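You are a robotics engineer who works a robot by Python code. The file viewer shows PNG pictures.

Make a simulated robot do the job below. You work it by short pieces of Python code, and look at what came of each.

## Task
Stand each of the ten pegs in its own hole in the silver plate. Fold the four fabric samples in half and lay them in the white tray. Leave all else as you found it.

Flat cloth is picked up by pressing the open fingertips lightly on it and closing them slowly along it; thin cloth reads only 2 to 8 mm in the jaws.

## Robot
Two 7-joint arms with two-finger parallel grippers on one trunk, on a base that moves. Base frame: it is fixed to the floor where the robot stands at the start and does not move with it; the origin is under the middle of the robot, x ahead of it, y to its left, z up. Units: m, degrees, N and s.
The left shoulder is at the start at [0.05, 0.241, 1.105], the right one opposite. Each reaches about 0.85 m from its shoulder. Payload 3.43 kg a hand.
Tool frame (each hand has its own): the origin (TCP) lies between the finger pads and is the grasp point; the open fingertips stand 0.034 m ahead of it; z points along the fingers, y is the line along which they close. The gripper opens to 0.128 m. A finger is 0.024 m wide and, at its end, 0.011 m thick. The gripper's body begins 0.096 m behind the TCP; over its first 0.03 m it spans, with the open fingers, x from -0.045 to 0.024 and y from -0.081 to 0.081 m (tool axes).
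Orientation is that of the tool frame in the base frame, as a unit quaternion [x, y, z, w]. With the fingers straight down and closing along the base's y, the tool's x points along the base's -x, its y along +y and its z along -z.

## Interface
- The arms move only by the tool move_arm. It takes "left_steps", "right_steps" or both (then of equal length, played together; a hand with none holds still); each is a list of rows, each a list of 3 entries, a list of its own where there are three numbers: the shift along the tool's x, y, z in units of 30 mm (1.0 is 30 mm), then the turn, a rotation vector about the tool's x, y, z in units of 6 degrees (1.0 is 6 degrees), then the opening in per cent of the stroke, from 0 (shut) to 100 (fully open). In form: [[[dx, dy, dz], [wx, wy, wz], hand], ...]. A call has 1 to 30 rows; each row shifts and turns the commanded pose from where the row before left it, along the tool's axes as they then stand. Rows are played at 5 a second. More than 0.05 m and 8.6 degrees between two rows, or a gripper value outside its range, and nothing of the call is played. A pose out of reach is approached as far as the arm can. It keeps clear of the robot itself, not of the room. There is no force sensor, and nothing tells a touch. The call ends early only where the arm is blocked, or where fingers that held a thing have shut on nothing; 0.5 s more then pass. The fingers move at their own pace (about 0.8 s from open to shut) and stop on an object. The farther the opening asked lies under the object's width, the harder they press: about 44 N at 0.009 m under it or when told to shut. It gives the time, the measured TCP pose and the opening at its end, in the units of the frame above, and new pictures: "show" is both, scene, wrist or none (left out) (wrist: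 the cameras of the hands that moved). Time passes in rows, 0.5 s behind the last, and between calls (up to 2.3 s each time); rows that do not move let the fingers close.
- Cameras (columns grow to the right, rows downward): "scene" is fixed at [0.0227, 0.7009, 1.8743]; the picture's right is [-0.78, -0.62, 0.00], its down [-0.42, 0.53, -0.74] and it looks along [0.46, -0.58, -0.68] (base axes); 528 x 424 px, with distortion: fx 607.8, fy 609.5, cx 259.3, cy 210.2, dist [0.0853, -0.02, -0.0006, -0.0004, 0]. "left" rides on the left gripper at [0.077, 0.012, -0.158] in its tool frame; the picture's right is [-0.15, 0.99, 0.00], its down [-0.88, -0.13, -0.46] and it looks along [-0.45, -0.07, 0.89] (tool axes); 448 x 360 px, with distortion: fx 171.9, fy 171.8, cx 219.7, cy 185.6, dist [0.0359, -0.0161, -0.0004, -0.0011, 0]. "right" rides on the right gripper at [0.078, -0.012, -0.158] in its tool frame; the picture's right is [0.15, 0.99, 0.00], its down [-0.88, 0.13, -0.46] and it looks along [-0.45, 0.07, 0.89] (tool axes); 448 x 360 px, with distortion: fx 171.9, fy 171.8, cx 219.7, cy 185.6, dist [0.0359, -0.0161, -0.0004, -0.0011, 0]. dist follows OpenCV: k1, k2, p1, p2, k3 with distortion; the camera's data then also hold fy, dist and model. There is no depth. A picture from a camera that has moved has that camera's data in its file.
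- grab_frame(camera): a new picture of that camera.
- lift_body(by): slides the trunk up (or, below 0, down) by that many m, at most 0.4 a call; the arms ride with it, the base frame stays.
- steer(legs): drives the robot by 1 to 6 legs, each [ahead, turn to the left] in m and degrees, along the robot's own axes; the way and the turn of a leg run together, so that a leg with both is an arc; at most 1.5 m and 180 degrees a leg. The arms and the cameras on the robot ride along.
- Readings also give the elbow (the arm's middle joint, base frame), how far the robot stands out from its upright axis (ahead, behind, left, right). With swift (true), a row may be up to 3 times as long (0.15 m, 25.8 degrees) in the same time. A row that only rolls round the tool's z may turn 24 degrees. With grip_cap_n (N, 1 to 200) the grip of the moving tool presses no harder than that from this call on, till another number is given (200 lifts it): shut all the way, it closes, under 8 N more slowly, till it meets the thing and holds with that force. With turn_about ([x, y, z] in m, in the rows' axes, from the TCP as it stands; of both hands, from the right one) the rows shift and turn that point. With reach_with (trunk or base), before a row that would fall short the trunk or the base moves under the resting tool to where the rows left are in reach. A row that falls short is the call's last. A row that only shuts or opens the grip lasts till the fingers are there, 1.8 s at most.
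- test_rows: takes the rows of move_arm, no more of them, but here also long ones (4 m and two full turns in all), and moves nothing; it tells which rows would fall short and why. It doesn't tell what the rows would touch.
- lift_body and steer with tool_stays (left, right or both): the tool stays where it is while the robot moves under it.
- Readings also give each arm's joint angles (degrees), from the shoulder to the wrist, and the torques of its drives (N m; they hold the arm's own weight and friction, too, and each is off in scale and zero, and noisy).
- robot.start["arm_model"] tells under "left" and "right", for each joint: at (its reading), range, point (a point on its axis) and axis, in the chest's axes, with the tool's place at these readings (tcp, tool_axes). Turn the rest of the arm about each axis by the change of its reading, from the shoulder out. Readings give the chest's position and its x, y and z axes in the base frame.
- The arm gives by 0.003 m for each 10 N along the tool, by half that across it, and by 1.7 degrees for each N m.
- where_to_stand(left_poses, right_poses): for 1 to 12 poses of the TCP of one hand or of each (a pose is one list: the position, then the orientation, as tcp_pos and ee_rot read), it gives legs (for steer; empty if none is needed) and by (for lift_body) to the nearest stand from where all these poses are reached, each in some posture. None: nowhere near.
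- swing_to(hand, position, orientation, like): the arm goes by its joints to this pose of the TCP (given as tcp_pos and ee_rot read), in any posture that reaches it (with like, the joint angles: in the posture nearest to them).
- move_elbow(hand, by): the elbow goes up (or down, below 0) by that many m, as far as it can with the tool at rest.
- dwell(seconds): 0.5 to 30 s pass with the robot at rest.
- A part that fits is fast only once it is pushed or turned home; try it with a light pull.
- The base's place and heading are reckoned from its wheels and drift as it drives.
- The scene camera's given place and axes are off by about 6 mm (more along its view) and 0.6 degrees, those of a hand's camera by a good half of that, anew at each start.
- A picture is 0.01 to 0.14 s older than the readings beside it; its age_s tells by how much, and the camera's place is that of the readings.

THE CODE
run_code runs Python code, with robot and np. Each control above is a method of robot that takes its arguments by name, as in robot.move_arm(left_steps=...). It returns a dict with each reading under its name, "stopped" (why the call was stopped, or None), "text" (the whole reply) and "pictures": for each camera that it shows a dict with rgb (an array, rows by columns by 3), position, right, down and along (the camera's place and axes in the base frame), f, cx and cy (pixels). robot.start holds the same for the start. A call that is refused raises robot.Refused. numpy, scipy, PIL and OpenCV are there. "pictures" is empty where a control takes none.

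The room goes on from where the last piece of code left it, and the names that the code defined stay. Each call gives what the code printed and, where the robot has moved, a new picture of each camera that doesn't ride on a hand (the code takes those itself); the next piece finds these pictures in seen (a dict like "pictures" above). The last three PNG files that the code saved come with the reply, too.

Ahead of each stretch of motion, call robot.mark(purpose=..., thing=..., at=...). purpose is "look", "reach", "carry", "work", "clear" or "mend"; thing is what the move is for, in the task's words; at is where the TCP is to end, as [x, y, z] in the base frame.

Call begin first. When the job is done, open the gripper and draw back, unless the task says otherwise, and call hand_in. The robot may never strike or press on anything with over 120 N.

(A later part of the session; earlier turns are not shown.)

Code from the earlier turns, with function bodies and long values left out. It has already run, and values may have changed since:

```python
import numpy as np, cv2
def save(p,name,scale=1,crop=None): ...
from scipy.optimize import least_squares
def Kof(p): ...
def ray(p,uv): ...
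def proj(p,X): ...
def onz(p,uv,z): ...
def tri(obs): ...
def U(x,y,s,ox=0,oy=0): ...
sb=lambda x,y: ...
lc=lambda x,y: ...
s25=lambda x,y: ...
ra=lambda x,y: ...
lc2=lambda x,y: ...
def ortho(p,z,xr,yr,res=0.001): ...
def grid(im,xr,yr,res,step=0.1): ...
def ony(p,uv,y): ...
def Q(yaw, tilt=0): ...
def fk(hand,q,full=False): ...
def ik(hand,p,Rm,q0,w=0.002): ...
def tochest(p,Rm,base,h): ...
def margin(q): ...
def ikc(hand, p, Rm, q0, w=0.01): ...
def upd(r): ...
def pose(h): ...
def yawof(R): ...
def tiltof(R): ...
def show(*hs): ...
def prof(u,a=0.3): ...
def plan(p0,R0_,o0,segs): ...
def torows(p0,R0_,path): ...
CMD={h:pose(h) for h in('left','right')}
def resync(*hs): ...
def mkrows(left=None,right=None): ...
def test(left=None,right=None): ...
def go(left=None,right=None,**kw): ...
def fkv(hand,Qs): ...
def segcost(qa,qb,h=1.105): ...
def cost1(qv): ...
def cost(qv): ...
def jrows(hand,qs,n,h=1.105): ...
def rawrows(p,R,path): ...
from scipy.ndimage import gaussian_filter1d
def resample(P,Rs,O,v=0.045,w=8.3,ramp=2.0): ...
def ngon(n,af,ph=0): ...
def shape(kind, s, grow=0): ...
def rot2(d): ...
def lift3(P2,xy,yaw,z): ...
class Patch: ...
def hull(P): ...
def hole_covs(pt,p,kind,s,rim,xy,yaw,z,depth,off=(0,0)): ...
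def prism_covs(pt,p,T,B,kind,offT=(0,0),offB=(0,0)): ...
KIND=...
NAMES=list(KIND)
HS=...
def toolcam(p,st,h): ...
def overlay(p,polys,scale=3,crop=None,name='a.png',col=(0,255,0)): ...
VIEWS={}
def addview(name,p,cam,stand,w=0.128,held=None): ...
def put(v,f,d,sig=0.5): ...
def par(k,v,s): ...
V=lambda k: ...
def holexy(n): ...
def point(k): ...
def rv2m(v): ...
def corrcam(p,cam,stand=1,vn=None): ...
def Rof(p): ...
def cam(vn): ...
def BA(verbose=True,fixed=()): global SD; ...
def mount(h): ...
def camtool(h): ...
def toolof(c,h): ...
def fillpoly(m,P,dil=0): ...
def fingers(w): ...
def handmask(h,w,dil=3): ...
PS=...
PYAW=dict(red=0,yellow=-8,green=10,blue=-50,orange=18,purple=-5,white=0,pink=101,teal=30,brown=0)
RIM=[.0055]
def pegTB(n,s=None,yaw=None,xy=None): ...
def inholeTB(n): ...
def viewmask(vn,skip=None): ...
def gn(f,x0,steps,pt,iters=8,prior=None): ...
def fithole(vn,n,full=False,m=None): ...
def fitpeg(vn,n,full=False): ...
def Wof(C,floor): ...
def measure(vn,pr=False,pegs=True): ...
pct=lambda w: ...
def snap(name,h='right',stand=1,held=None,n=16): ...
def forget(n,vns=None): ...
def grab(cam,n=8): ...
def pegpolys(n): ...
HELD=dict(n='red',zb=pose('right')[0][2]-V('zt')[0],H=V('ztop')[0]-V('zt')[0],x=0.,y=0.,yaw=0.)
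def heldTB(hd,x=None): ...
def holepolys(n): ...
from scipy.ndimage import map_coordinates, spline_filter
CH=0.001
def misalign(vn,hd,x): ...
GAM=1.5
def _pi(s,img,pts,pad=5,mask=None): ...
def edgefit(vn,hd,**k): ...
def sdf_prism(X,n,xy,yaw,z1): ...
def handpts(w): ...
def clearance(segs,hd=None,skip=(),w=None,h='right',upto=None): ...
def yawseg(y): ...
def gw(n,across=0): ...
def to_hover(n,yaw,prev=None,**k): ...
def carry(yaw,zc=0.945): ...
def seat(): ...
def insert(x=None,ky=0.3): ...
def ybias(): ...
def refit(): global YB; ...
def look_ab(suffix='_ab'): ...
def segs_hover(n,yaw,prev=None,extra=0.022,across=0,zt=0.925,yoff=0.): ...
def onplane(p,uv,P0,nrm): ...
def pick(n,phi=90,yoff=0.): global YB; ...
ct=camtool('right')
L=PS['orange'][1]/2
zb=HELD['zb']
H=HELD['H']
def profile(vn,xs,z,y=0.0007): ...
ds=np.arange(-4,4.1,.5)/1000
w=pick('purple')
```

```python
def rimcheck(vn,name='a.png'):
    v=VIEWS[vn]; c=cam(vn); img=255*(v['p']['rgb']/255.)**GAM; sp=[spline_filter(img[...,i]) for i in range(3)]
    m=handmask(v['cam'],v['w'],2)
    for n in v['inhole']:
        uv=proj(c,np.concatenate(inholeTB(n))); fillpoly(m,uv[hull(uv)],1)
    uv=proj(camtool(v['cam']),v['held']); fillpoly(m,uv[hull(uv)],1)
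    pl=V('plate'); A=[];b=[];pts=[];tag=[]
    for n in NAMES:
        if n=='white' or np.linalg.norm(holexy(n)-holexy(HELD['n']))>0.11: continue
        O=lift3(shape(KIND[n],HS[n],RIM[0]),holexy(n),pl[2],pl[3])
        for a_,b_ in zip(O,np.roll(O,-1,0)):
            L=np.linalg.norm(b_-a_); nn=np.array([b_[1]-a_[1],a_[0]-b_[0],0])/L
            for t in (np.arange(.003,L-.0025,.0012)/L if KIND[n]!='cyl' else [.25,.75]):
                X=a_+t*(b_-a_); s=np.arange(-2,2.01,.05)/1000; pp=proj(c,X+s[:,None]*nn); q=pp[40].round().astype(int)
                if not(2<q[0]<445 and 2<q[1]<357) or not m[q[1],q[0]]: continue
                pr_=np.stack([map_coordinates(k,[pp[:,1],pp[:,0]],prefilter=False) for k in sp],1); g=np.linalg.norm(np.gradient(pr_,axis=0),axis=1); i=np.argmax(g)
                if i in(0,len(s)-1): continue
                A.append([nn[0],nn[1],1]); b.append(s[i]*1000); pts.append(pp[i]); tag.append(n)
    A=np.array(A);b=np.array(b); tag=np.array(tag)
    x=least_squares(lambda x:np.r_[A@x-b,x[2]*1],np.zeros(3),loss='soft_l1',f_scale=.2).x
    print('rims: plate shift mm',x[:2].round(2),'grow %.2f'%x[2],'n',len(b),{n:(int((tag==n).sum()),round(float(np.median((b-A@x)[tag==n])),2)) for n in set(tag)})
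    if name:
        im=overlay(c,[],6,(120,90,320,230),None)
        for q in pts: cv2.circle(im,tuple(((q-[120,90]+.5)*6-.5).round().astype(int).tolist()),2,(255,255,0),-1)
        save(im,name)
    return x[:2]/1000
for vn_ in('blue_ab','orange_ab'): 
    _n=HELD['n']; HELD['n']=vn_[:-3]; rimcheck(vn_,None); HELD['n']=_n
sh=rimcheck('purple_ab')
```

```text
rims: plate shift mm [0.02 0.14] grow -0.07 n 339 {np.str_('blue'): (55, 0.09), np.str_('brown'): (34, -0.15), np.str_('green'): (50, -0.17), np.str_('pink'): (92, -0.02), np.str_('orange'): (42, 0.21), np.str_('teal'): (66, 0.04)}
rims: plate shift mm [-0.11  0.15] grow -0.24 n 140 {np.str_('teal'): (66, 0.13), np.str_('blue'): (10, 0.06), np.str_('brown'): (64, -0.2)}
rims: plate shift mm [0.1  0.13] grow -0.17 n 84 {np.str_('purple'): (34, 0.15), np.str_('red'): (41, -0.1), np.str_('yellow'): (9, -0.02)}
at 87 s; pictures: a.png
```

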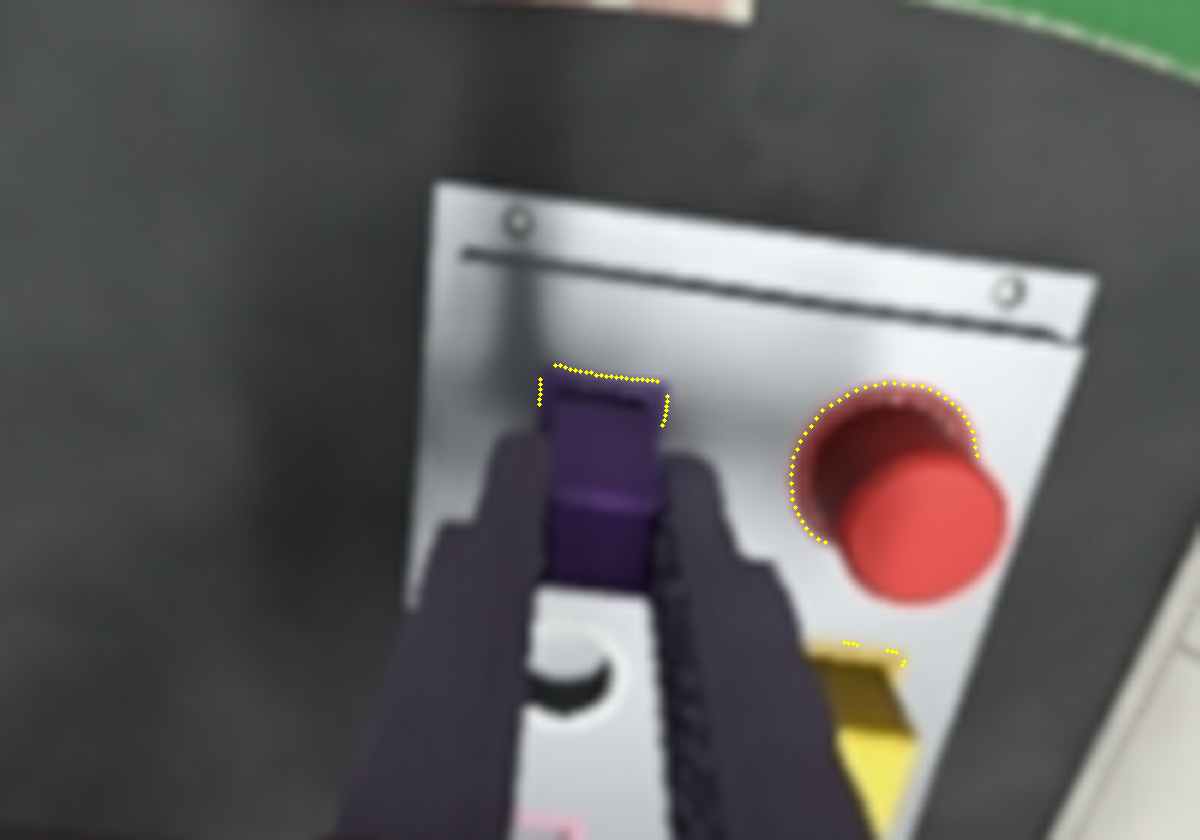

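```python
def rez(h='right'):
    P,R=CMD[h]; CMD[h]=(pose(h)[0],R)
rez()
if insert(np.array([-0.0013,0.00065,90.0,0])):
    to_hover('white',-95.3,'purple',extra=0.020); rez()
    t=point('t_white'); print(clearance([dict(p=[t[0],t[1],0.8665],n=4)]))
```

```text
use [-0.0013  0.0006 90.      0.    ] to go [ -0.13  -1.19 -10.56] 0.14
right 5 rows; err mm [-0.3  0.5 -0.4] deg [ 0.16 -0.01 -0.32] w 0.0203
dtorque [ 0.19  0.22 -0.02 -0.18  0.03 -0.02 -0.03]
right 4 rows; err mm [-0.3  0.4  1.3] deg [ 0.16 -0.01  0.17] w 0.0203
right [ 0.6571 -0.201   0.876 ] yaw -94.94 tilt [0.01 0.16] w 0.0203 q [85.6, 37.8, -82.0, 87.7, -93.7, 95.0, -35.6] tq [12.4, 0.04, 5.35, 0.12, -0.08, -0.21, -0.09]
t 89.0 base [0.1402, 0.0019, 0.1] chest [0.1414, 0.0, 1.1034] out [0.58, 0.28, 0.58, 0.48]
above pick level mm 7.8
clear {'red': np.float64(12.0), 'white': np.float64(16.0)}
14 rows; every row is in reach
right 1 rows; err mm [-0.3  0.4 -1. ] deg [ 0.16 -0.01  0.17] w 0.0331
right 13 rows; err mm [-0.7  0.5 -0.3] deg [ 0.16 -0.01 -0.21] w 0.0441
right [ 0.4469 -0.3385  0.9067] yaw -95.51 tilt [0.01 0.16] w 0.0441 q [84.5, 85.6, -75.7, 133.8, -84.2, 96.5, -36.0] tq [5.35, 0.82, 5.19, -0.38, -0.02, -0.05, -0.05]
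t 92.9 base [0.1402, 0.0019, 0.2] chest [0.1416, -0.0001, 1.1055] out [0.45, 0.28, 0.58, 0.61]
fit [-0.11 -0.02 -0.03  0.04 -0.  ] e 4.059519845549178 at [ 0.4476 -0.339   0.8593] yaws [('R1', np.float64(0.0), np.float64(0.0)), ('R2', np.float64(-0.0), np.float64(0.0)), ('red_hov', np.float64(0.0), np.float64(0.0)), ('red_hov2', np.float64(0.0), np.float64(0.0)), ('red_grip', np.float64(-0.0), np.float64(0.0)), ('yellow_hov', np.float64(-0.0), np.float64(0.0)), ('green_hov', np.float64(-0.0), np.float64(0.0)), ('green_grip', np.float64(-0.0), np.float64(0.0)), ('blue_hov', np.float64(0.0), np.float64(0.0)), ('blue_grip', np.float64(-0.0), np.float64(0.0)), ('white_hov', np.float64(-0.0), np.float64(0.0))]
{'white': np.float64(9.5), 'teal': np.float64(22.8)}
at 93 s; pictures: scene, c.png, a.png
```

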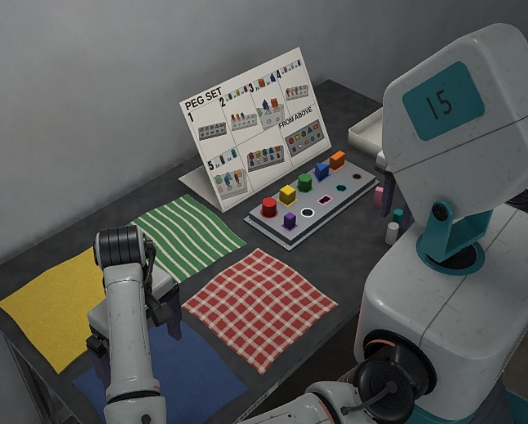

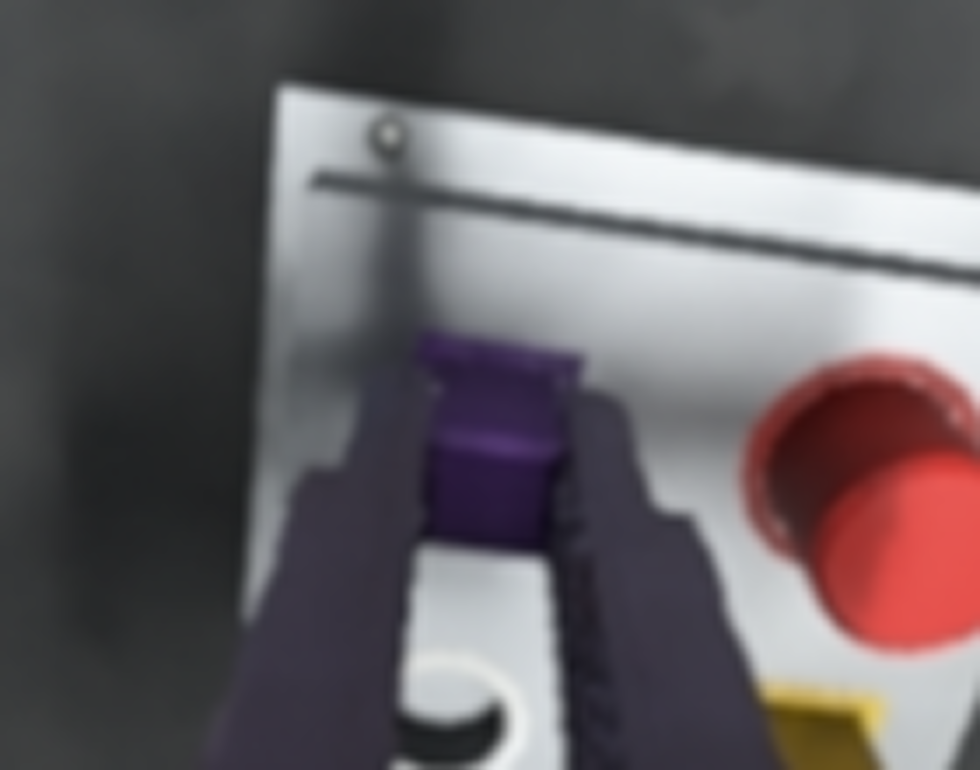

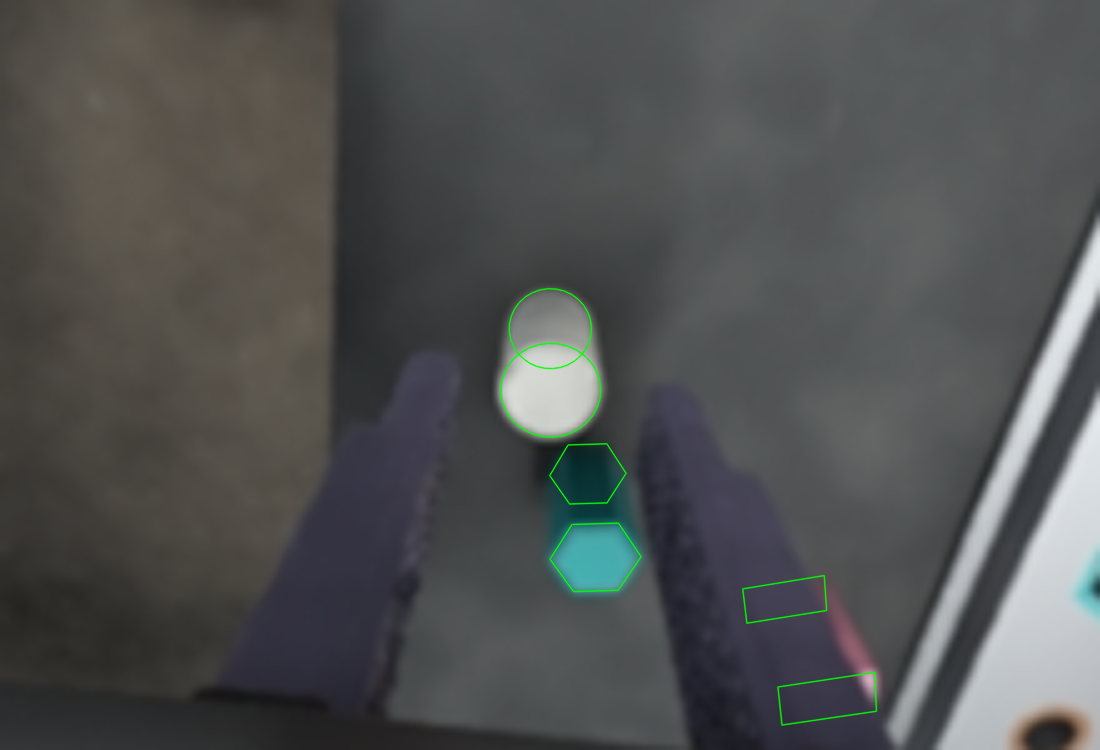

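```python
w=pick('white')
if abs(w-0.0258)<0.003:
    carry(-128,zc=0.935); rimcheck('white_ab',None)
print([(k,round(v['yaws']['pink'][0],1),round(v['yaws']['pink'][1],1)) for k,v in VIEWS.items() if 'pink' in v.get('yaws',{})])
print([(k,round(v['yaws']['teal'][0],1),round(v['yaws']['teal'][1],1)) for k,v in VIEWS.items() if 'teal' in v.get('yaws',{})])
```

```text
clear {'white': np.float64(9.1), 'teal': np.float64(22.4)}
right 5 rows; err mm [ 0.4 -0.2  0.3] deg [ 0.08  0.08 -0.13] w 0.025
right [ 0.4472 -0.3394  0.8668] yaw -95.43 tilt [-0.08  0.08] w 0.025 q [79.0, 86.1, -79.3, 134.2, -90.6, 90.2, -36.6] tq [5.82, 1.36, 5.42, 0.18, 0.05, 0.0, -0.03]
t 95.6 base [0.1402, 0.0019, 0.2] chest [0.1416, -0.0001, 1.1055] out [0.45, 0.28, 0.58, 0.61]
pre-grasp place in tool mm [0.05 0.97 7.49]
white_grip in hand x,y mm [0.08 0.75] yaw 90.00 grow -0.23 n 75 mad 0.31
lap 3 clear {'teal': np.float64(23.2)}
12 rows; every row is in reach
right 12 rows; err mm [ 0.7  0.  -0. ] deg [ 0.26 -0.   -0.05] w 0.025
right [ 0.6516 -0.2694  0.9036] yaw -128.05 tilt [0.   0.26] w 0.025 q [87.7, 47.0, -80.6, 89.3, -91.6, 97.5, -9.9] tq [13.16, 0.38, 6.56, 0.49, -0.01, -0.09, -0.08]
t 98.5 base [0.1402, 0.0019, 0.2] chest [0.1417, -0.0001, 1.1057] out [0.58, 0.28, 0.58, 0.52]
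holes seen [] view corr [0. 0. 0.] [0. 0. 0.]
m_right [ 0.42  0.71 -3.66] [ 0.11 -0.04  0.29] YB 0.44 pre [0.06 0.95 7.49]
white_grip in hand x,y mm [-0.09  0.7 ] yaw 90.00 grow -0.04 n 65 mad 0.31
white_ab in hand x,y mm [-0.61  0.6 ] yaw 90.00 grow 0.02 n 56 mad 0.11
to go mm [-0.21 -1.08 -8.91] dyaw 0.00 tilt [0.08 0.25]
to go mm [-0.33 -0.8  -8.91] dyaw 0.00 tilt [0.08 0.25]
to go mm [ 0.07 -0.46 -8.91] dyaw -0.00 tilt [0.08 0.25]
rims: plate shift mm [-0.04 -0.01] grow -0.12 n 217 {np.str_('red'): (36, -0.11), np.str_('green'): (54, 0.03), np.str_('pink'): (2, 1.01), np.str_('yellow'): (63, 0.03), np.str_('purple'): (62, 0.0)}
[('R1', np.float64(106.8), np.float64(1.1)), ('R2', np.float64(103.7), np.float64(0.8)), ('red_hov', np.float64(103.3), np.float64(0.8)), ('red_hov2', np.float64(105.1), np.float64(0.6)), ('red_grip', np.float64(106.3), np.float64(0.6)), ('green_hov', np.float64(103.1), np.float64(0.3)), ('green_grip', np.float64(104.6), np.float64(0.3)), ('green_ab', np.float64(104.9), np.float64(0.2)), ('blue_ab', np.float64(104.3), np.float64(0.3)), ('orange_ab', np.float64(105.2), np.float64(0.2))]
[('S', np.float64(35.0), np.float64(2.4)), ('R1', np.float64(35.3), np.float64(2.5)), ('R2', np.float64(35.7), np.float64(1.2)), ('red_hov', np.float64(34.7), np.float64(1.0)), ('red_hov2', np.float64(34.0), np.float64(1.1)), ('red_grip', np.float64(33.6), np.float64(0.6)), ('yellow_hov', np.float64(34.6), np.float64(1.0)), ('green_hov', np.float64(34.2), np.float64(0.6)), ('green_grip', np.float64(34.5), np.float64(0.4)), ('blue_hov', np.float64(34.3), np.float64(0.6)), ('blue_grip', np.float64(33.2), np.float64(0.4)), ('blue_ab', np.float64(32.8), np.float64(0.9)), ('white_hov', np.float64(35.8), np.float64(1.3))]
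at 98 s; pictures: scene, b.png, a.png
```

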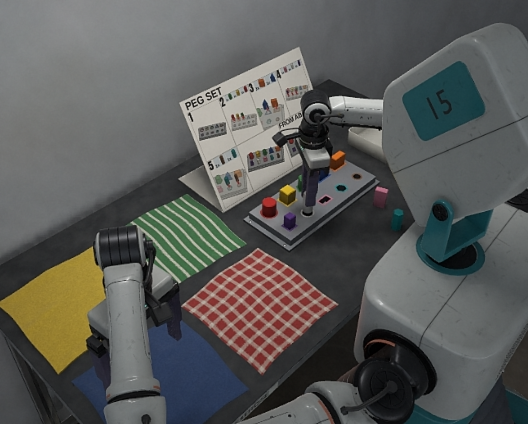

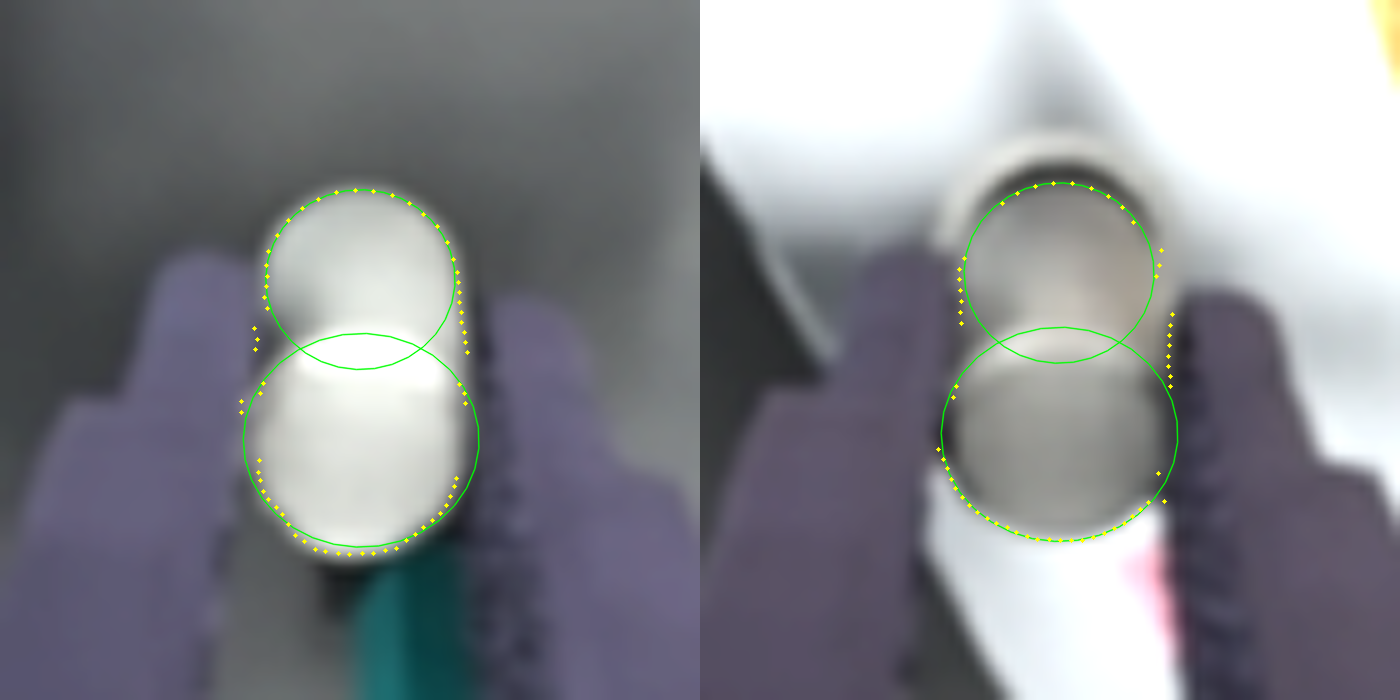

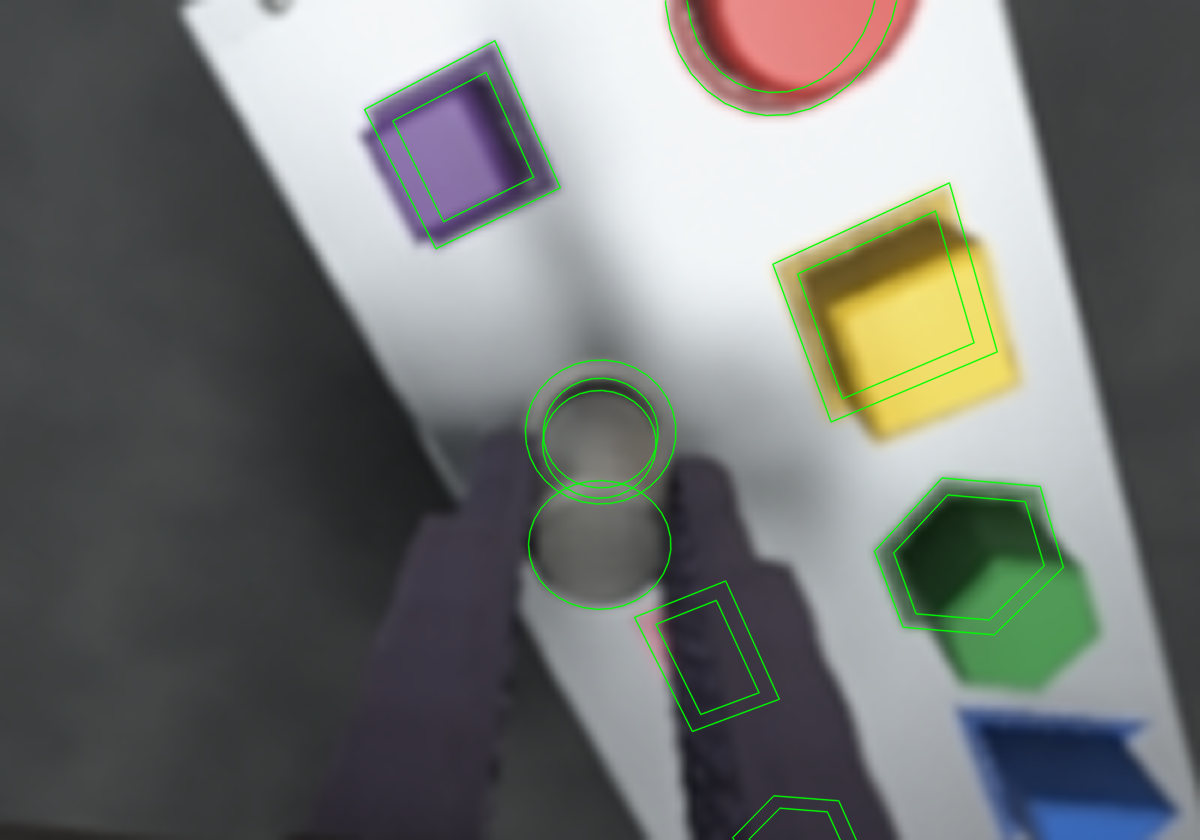

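```python
PYAW.update(pink=104.6,teal=34.1)
rez()
if insert(np.array([-0.0003,0.0006,90.0,0])):
    to_hover('pink',-165.4,'white',extra=0.020); rez()
    t=point('t_pink'); print(clearance([dict(p=[t[0],t[1],0.8665],n=4)]))
```

```text
use [-0.0003  0.0006 90.      0.    ] to go [-0.12 -0.7  -8.91] 0.0
right 5 rows; err mm [ 0.1 -0.2 -0.5] deg [ 0.26 -0.   -0.05] w 0.025
dtorque [0.52 0.05 0.42 0.13 0.07 0.17 0.07]
right 4 rows; err mm [-0.4 -0.6  1.4] deg [ 0.26 -0.   -0.05] w 0.025
right [ 0.6511 -0.2707  0.8747] yaw -128.05 tilt [0.   0.26] w 0.025 q [84.8, 47.4, -81.6, 89.8, -93.4, 94.3, -10.1] tq [12.11, -0.39, 5.96, -0.1, -0.05, -0.12, -0.07]
t 101.1 base [0.1402, 0.0019, 0.1] chest [0.1415, -0.0001, 1.1058] out [0.58, 0.28, 0.58, 0.52]
above pick level mm 7.9
clear {'pink': np.float64(16.0), 'yellow': np.float64(18.0)}
12 rows; every row is in reach
right 1 rows; err mm [-0.4 -0.5 -0.8] deg [ 0.26 -0.   -0.05] w 0.0378
right 11 rows; err mm [-0.9 -0.1 -0.4] deg [ 0.13 -0.1  -0.24] w 0.0351
right [ 0.5379 -0.4378  0.9066] yaw -165.64 tilt [0.1  0.13] w 0.0351 q [84.1, 81.0, -76.7, 105.8, -88.8, 97.4, 10.3] tq [7.8, 0.37, 6.27, 0.07, -0.08, -0.04, 0.05]
t 104.5 base [0.1402, 0.0019, 0.2] chest [0.1416, -0.0001, 1.1057] out [0.49, 0.28, 0.58, 0.6]
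fit [  0.07  -0.19   0.66   2.44 105.66] e 3.316538692166636 at [ 0.5388 -0.4376  0.859 ] yaws [('R1', np.float64(106.8), np.float64(1.1)), ('R2', np.float64(103.7), np.float64(0.8)), ('red_hov', np.float64(103.3), np.float64(0.8)), ('red_hov2', np.float64(105.1), np.float64(0.6)), ('red_grip', np.float64(106.3), np.float64(0.6)), ('green_hov', np.float64(103.1), np.float64(0.3)), ('green_grip', np.float64(104.6), np.float64(0.3)), ('green_ab', np.float64(104.9), np.float64(0.2)), ('blue_ab', np.float64(104.3), np.float64(0.3)), ('orange_ab', np.float64(105.2), np.float64(0.2)), ('pink_hov', np.float64(105.7), np.float64(0.5))]
{'pink': np.float64(10.0)}
at 104 s; pictures: scene, c.png, a.png
```

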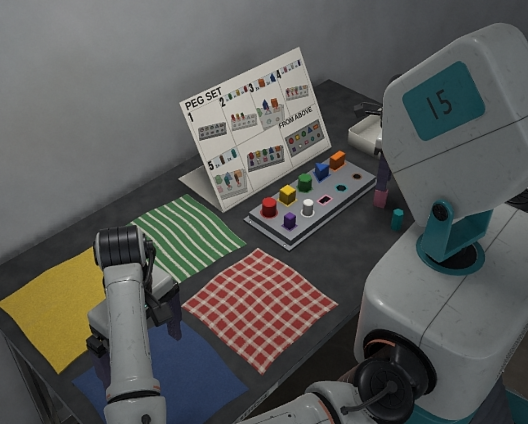

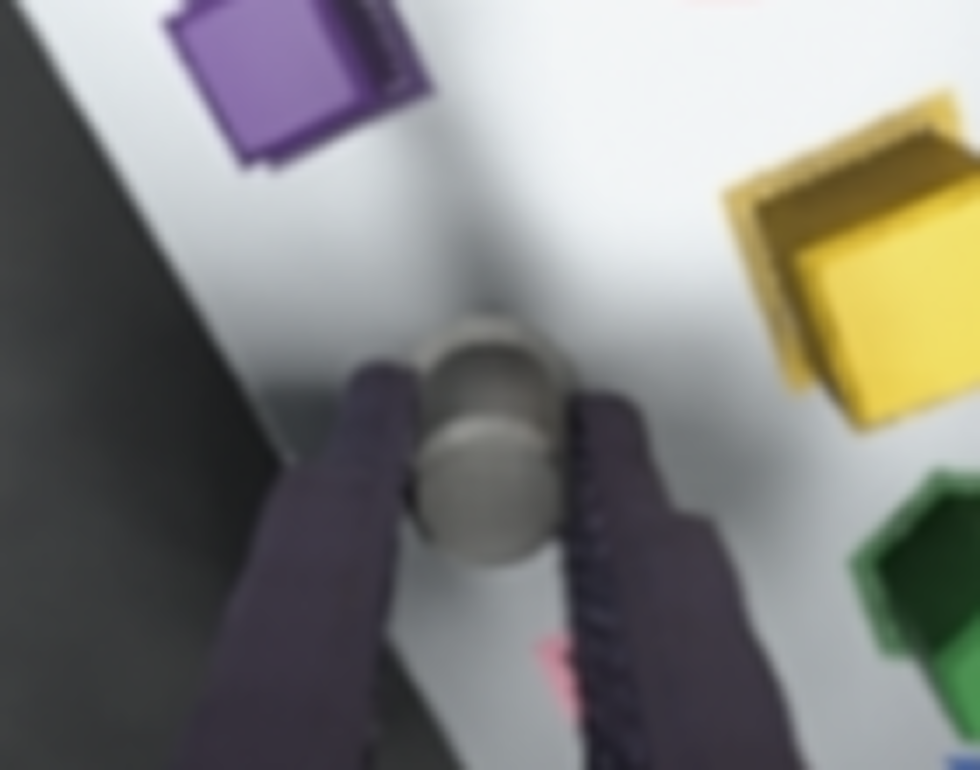

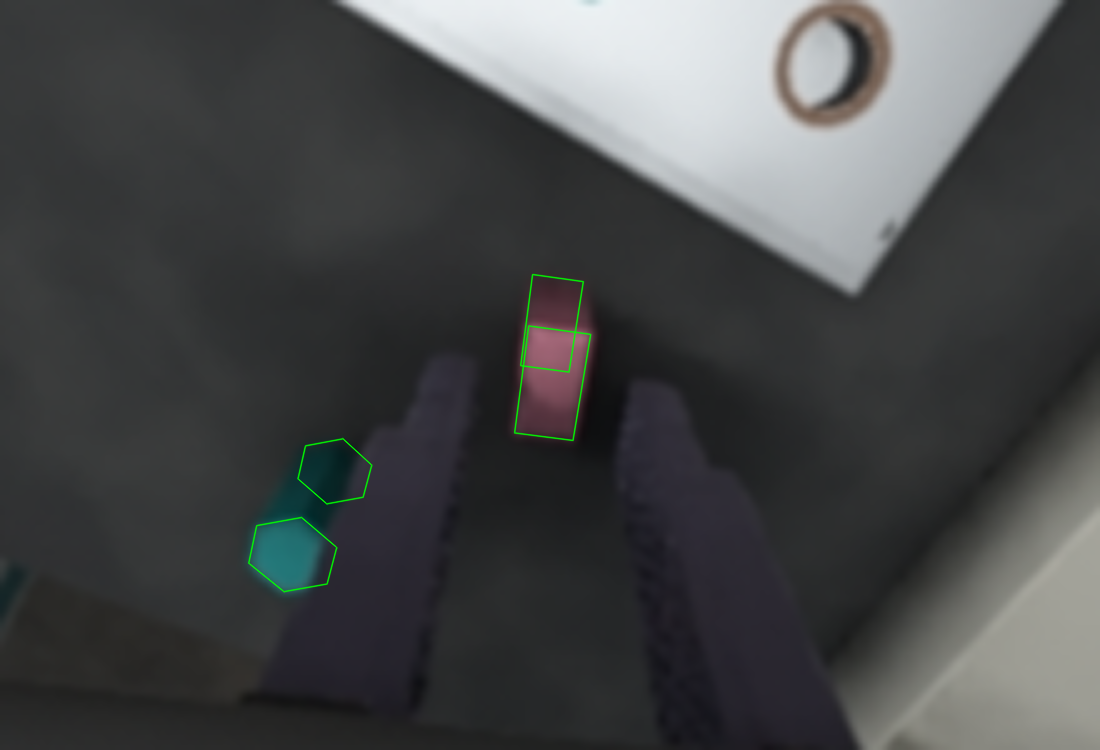

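```python
w=pick('pink')
if abs(w-0.0157)<0.003:
    carry(-95.25,zc=0.93); rimcheck('pink_ab',None)
```

```text
clear {'pink': np.float64(9.7)}
right 5 rows; err mm [ 0.3 -0.1 -0.1] deg [ 0.01 -0.11 -0.12] w 0.0152
right [ 0.5387 -0.4375  0.8664] yaw -165.52 tilt [0.11 0.01] w 0.0152 q [79.5, 81.2, -78.9, 106.1, -91.4, 91.0, 10.2] tq [7.92, 1.43, 6.62, -0.06, 0.04, 0.01, -0.06]
t 107.1 base [0.1402, 0.0019, 0.2] chest [0.1416, -0.0001, 1.1057] out [0.49, 0.28, 0.58, 0.6]
pre-grasp place in tool mm [-0.11  0.92  7.36]
pink_grip in hand x,y mm [-1.45  1.03] yaw 88.71 grow 0.24 n 89 mad 0.39
lap 3 clear {}
17 rows; every row is in reach
right 17 rows; err mm [ 1.  -0.1 -0.2] deg [ 0.16 -0.01  0.06] w 0.0152
right [ 0.6454 -0.3361  0.9029] yaw -95.19 tilt [0.01 0.16] w 0.0152 q [86.9, 54.8, -79.6, 88.5, -92.0, 97.7, -51.4] tq [12.53, 0.4, 6.76, 0.25, -0.02, -0.06, -0.05]
t 111.0 base [0.1402, 0.0019, 0.2] chest [0.1416, -0.0001, 1.1059] out [0.57, 0.28, 0.58, 0.55]
holes seen ['t_teal'] view corr [-0.04  0.12 -0.05] [ 0.02 -0.   -0.02]
m_right [ 0.44  0.7  -3.65] [ 0.12 -0.04  0.29] YB 0.38 pre [-0.09  0.9   7.37]
pink_grip in hand x,y mm [0.5  0.75] yaw 88.74 grow 0.02 n 77 mad 0.19
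pink_ab in hand x,y mm [-0.61  1.04] yaw 90.73 grow 0.08 n 45 mad 0.10
to go mm [-0.39 -2.09 -8.67] dyaw -0.02 tilt [0.05 0.15]
to go mm [-0.81 -2.65 -8.67] dyaw -1.28 tilt [0.05 0.15]
to go mm [-1.   -1.52 -8.67] dyaw 0.70 tilt [0.05 0.15]
rims: plate shift mm [0.02 0.17] grow -0.19 n 205 {np.str_('blue'): (33, 0.09), np.str_('green'): (55, -0.06), np.str_('pink'): (29, 0.03), np.str_('yellow'): (65, -0.03), np.str_('teal'): (23, 0.13)}
at 111 s; pictures: scene, b.png, a.png
```

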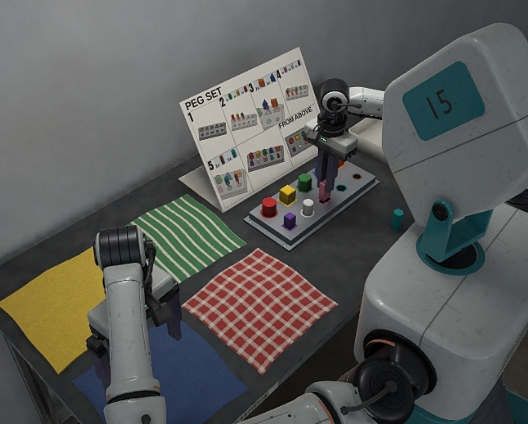

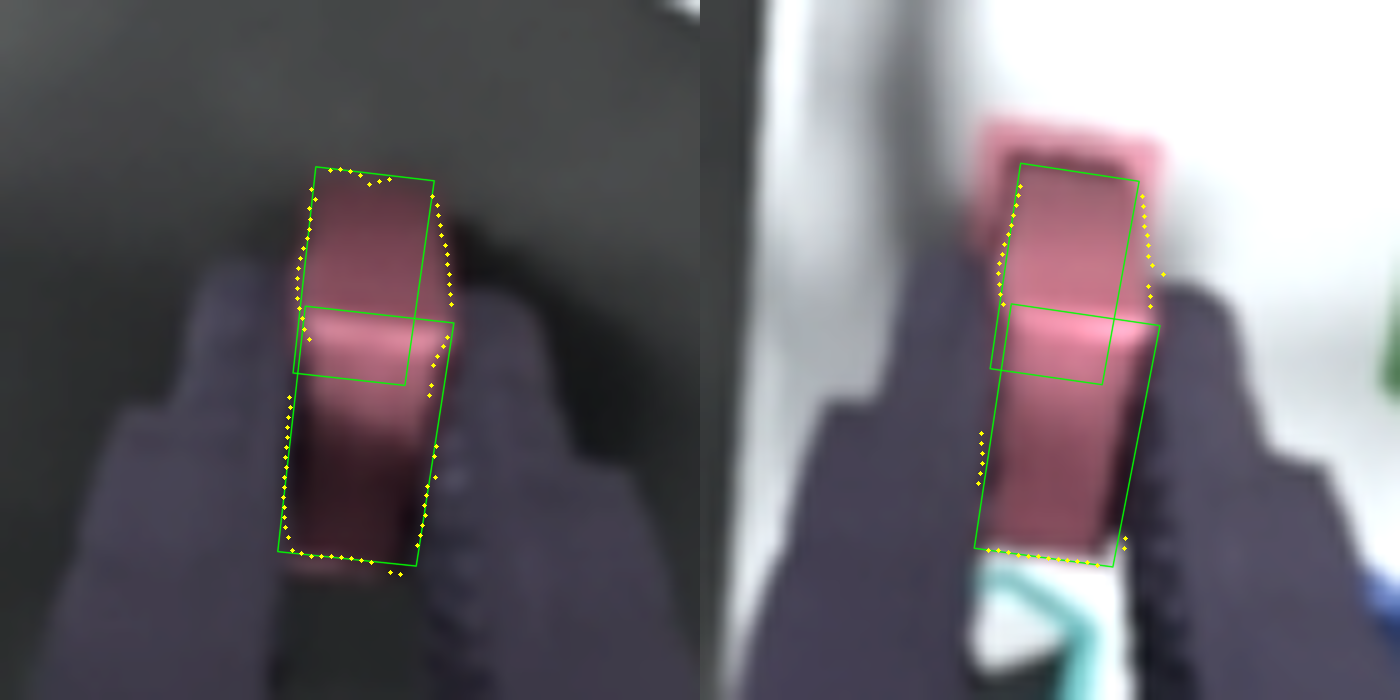

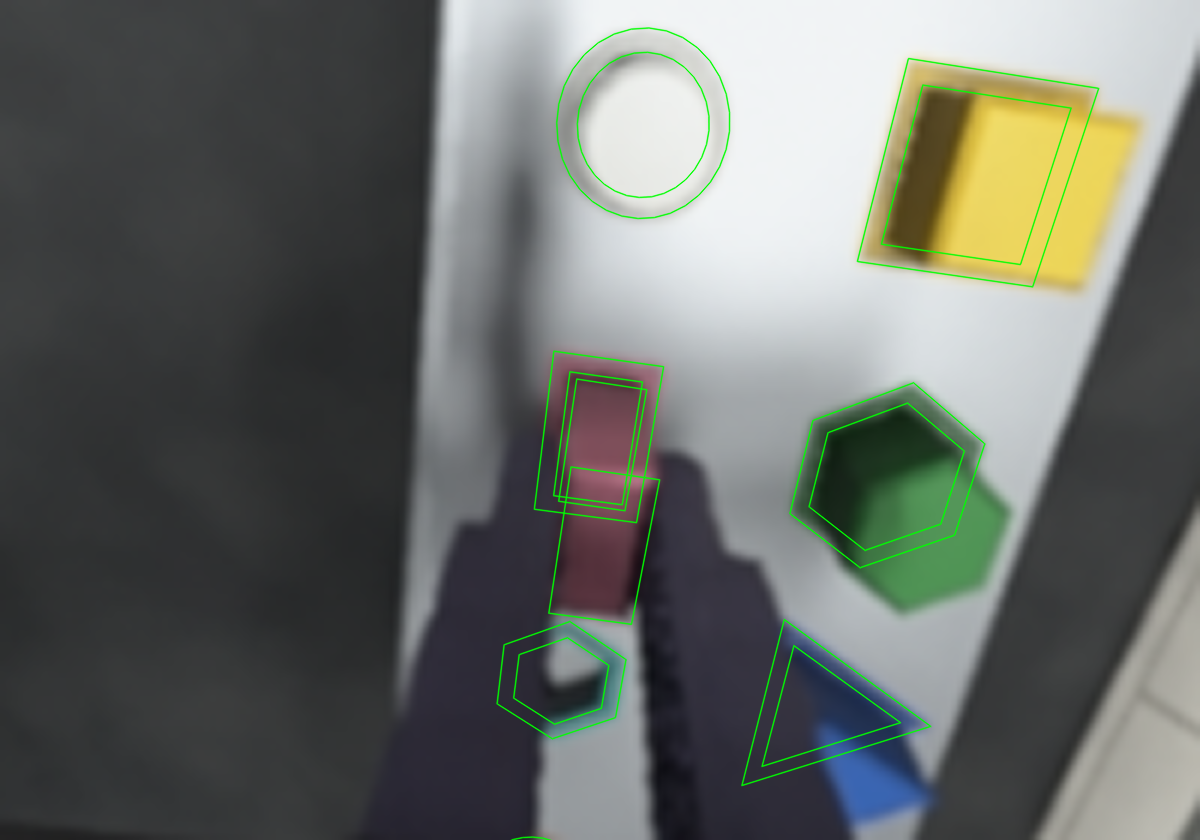

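```python
ct=camtool('right'); L=PS['pink'][1]/2; zb=HELD['zb']; H=HELD['H']; ds=np.arange(-4,4.1,.25)/1000
pk=[]
for vn in('pink_grip','pink_ab'):
    pr=profile(vn,L+ds,zb-H+CH).sum(0); pk.append(ds[np.argmax(gaussian_filter1d(pr.astype(float),1))]); print(pr)
xb=np.mean(pk)+0.0013; print('band x',xb)
xx=np.mean([xb,-0.00009,-0.0006])
rez()
if abs(xb-xx)<0.0007 and insert(np.array([xx,0.00075,90.0,0])):
    to_hover('teal',-115.9,'pink',extra=0.020); rez()
```

```text
[270 277 285 292 299 307 312 316 318 317 314 308 301 289 278 265 252 241 229 220 213 207 204 203 202 200 200 200 199 199 199 197 196]
[319 327 337 347 356 366 374 381 387 387 387 383 376 366 356 345 334 324 315 308 302 299 296 295 295 295 295 294 294 294 295 295 294]
band x -0.000575
use [-0.0004  0.0008 90.      0.    ] to go [-0.73 -1.73 -8.67] -0.02
right 5 rows; err mm [-0.4 -0.3 -0. ] deg [ 0.08 -0.08  0.08] w 0.0152
dtorque [-0.24 -0.23 -0.13 -0.32  0.17  0.14 -0.04]
right 4 rows; err mm [-0.3 -0.4  1.5] deg [ 0.08 -0.08  0.08] w 0.0152
right [ 0.6444 -0.3382  0.8744] yaw -95.19 tilt [0.08 0.08] w 0.0152 q [83.8, 55.4, -80.4, 89.0, -93.6, 94.3, -51.7] tq [10.95, 0.64, 5.65, 0.4, -0.06, -0.15, -0.09]
t 113.2 base [0.1402, 0.0019, 0.1] chest [0.1415, 0.0, 1.106] out [0.57, 0.28, 0.58, 0.55]
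above pick level mm 8.0
clear {'blue': np.float64(22.7), 'green': np.float64(14.7), 'teal': np.float64(16.0)}
12 rows; every row is in reach
right 1 rows; err mm [-0.4 -0.5  0.3] deg [ 0.08 -0.08  0.08] w 0.0281
right 11 rows; err mm [-0.4 -0.1  0.5] deg [0.19 0.12 0.01] w 0.0433
right [ 0.4624 -0.3895  0.9075] yaw -115.89 tilt [-0.12  0.19] w 0.0433 q [82.7, 89.9, -74.8, 126.2, -85.1, 96.4, -27.6] tq [5.3, 1.33, 5.85, -0.01, -0.05, -0.06, -0.07]
t 116.8 base [0.1402, 0.0019, 0.1] chest [0.1416, -0.0001, 1.1059] out [0.45, 0.28, 0.58, 0.61]
fit [-0.07  0.1  -0.02  1.05 34.05] e 3.8854916897883958 at [ 0.4628 -0.3894  0.8589] yaws [('S', np.float64(35.0), np.float64(2.4)), ('R1', np.float64(35.3), np.float64(2.5)), ('R2', np.float64(35.7), np.float64(1.2)), ('red_hov', np.float64(34.7), np.float64(1.0)), ('red_hov2', np.float64(34.0), np.float64(1.1)), ('red_grip', np.float64(33.6), np.float64(0.6)), ('yellow_hov', np.float64(34.6), np.float64(1.0)), ('green_hov', np.float64(34.2), np.float64(0.6)), ('green_grip', np.float64(34.5), np.float64(0.4)), ('blue_hov', np.float64(34.3), np.float64(0.6)), ('blue_grip', np.float64(33.2), np.float64(0.4)), ('blue_ab', np.float64(32.8), np.float64(0.9)), ('white_hov', np.float64(35.8), np.float64(1.3)), ('pink_grip', np.float64(34.8), np.float64(1.0)), ('pink_ab', np.float64(35.3), np.float64(1.1)), ('teal_hov', np.float64(34.1), np.float64(1.4))]
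at 117 s; pictures: scene, c.png, a.png
```

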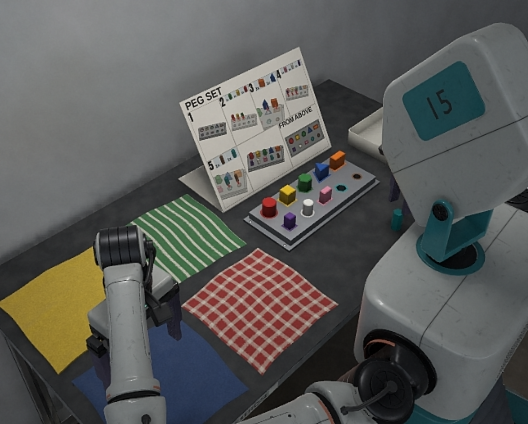

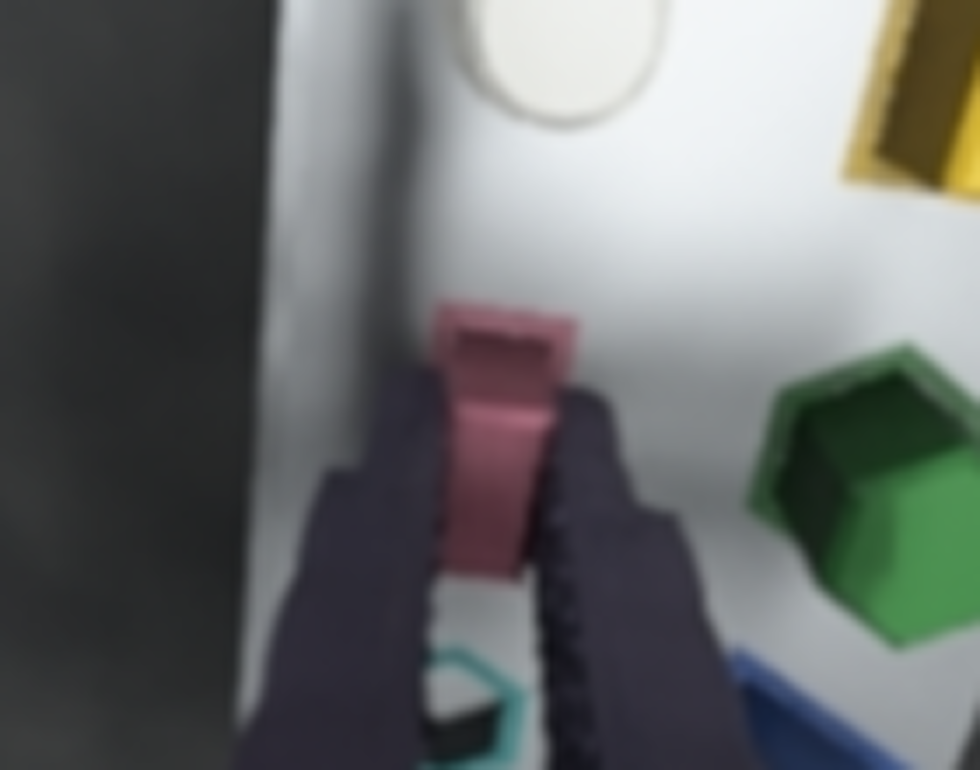

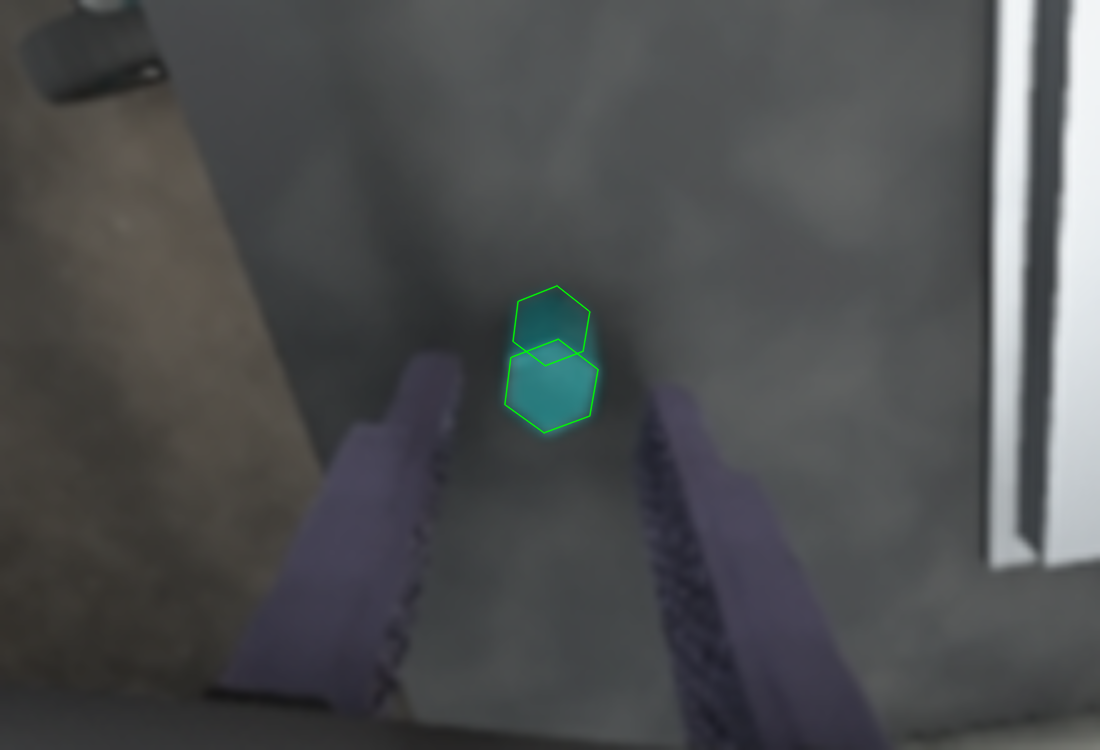

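```python
w=pick('teal')
if abs(w-0.0226)<0.003:
    carry(-95.25,zc=0.925); rimcheck('teal_ab',None)
```

```text
clear {'teal': np.float64(9.5)}
right 5 rows; err mm [ 0.1  0.  -0.2] deg [0.19 0.12 0.07] w 0.0222
right [ 0.4623 -0.3894  0.8663] yaw -115.83 tilt [-0.12  0.19] w 0.0222 q [77.6, 90.4, -78.4, 126.7, -90.2, 89.3, -27.9] tq [5.21, 1.53, 5.74, -0.13, 0.02, 0.02, -0.04]
t 120.0 base [0.1402, 0.0019, 0.2] chest [0.1416, -0.0001, 1.1059] out [0.45, 0.28, 0.58, 0.61]
pre-grasp place in tool mm [0.06 0.84 7.26]
teal_grip in hand x,y mm [-0.87  0.35] yaw 88.42 grow 0.37 n 77 mad 0.31
lap 3 clear {}
10 rows; every row is in reach
right 10 rows; err mm [-0.2 -0.3 -0.3] deg [-0.01 -0.16  0.06] w 0.0222
right [ 0.6386 -0.4047  0.9028] yaw -95.19 tilt [ 0.16 -0.01] w 0.0222 q [85.9, 61.2, -78.0, 84.9, -92.8, 98.1, -61.6] tq [11.8, 0.76, 6.64, 0.13, 0.07, 0.0, -0.08]
t 122.3 base [0.1402, 0.0019, 0.2] chest [0.1416, -0.0001, 1.1052] out [0.56, 0.28, 0.58, 0.56]
holes seen ['h_brown'] view corr [ 0.17 -0.1   0.06] [-0.02 -0.03  0.02]
m_right [ 0.45  0.68 -3.64] [ 0.11 -0.04  0.29] YB 0.36 pre [0.08 0.85 7.25]
teal_grip in hand x,y mm [-0.83  0.28] yaw 88.43 grow 0.35 n 65 mad 0.22
teal_ab in hand x,y mm [-0.5   0.22] yaw 89.73 grow 0.14 n 58 mad 0.19
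to go mm [-0.16 -0.91 -8.98] dyaw -0.14 tilt [ 0.07 -0.06]
to go mm [-0.   -0.01 -8.98] dyaw -1.71 tilt [ 0.07 -0.06]
to go mm [ 0.03 -0.34 -8.98] dyaw -0.41 tilt [ 0.07 -0.06]
rims: plate shift mm [0.29 0.03] grow -0.25 n 273 {np.str_('blue'): (87, 0.11), np.str_('brown'): (43, -0.16), np.str_('green'): (54, -0.06), np.str_('pink'): (50, -0.09), np.str_('orange'): (13, -0.03), np.str_('teal'): (26, 0.08)}
at 122 s; pictures: scene, b.png, a.png
```

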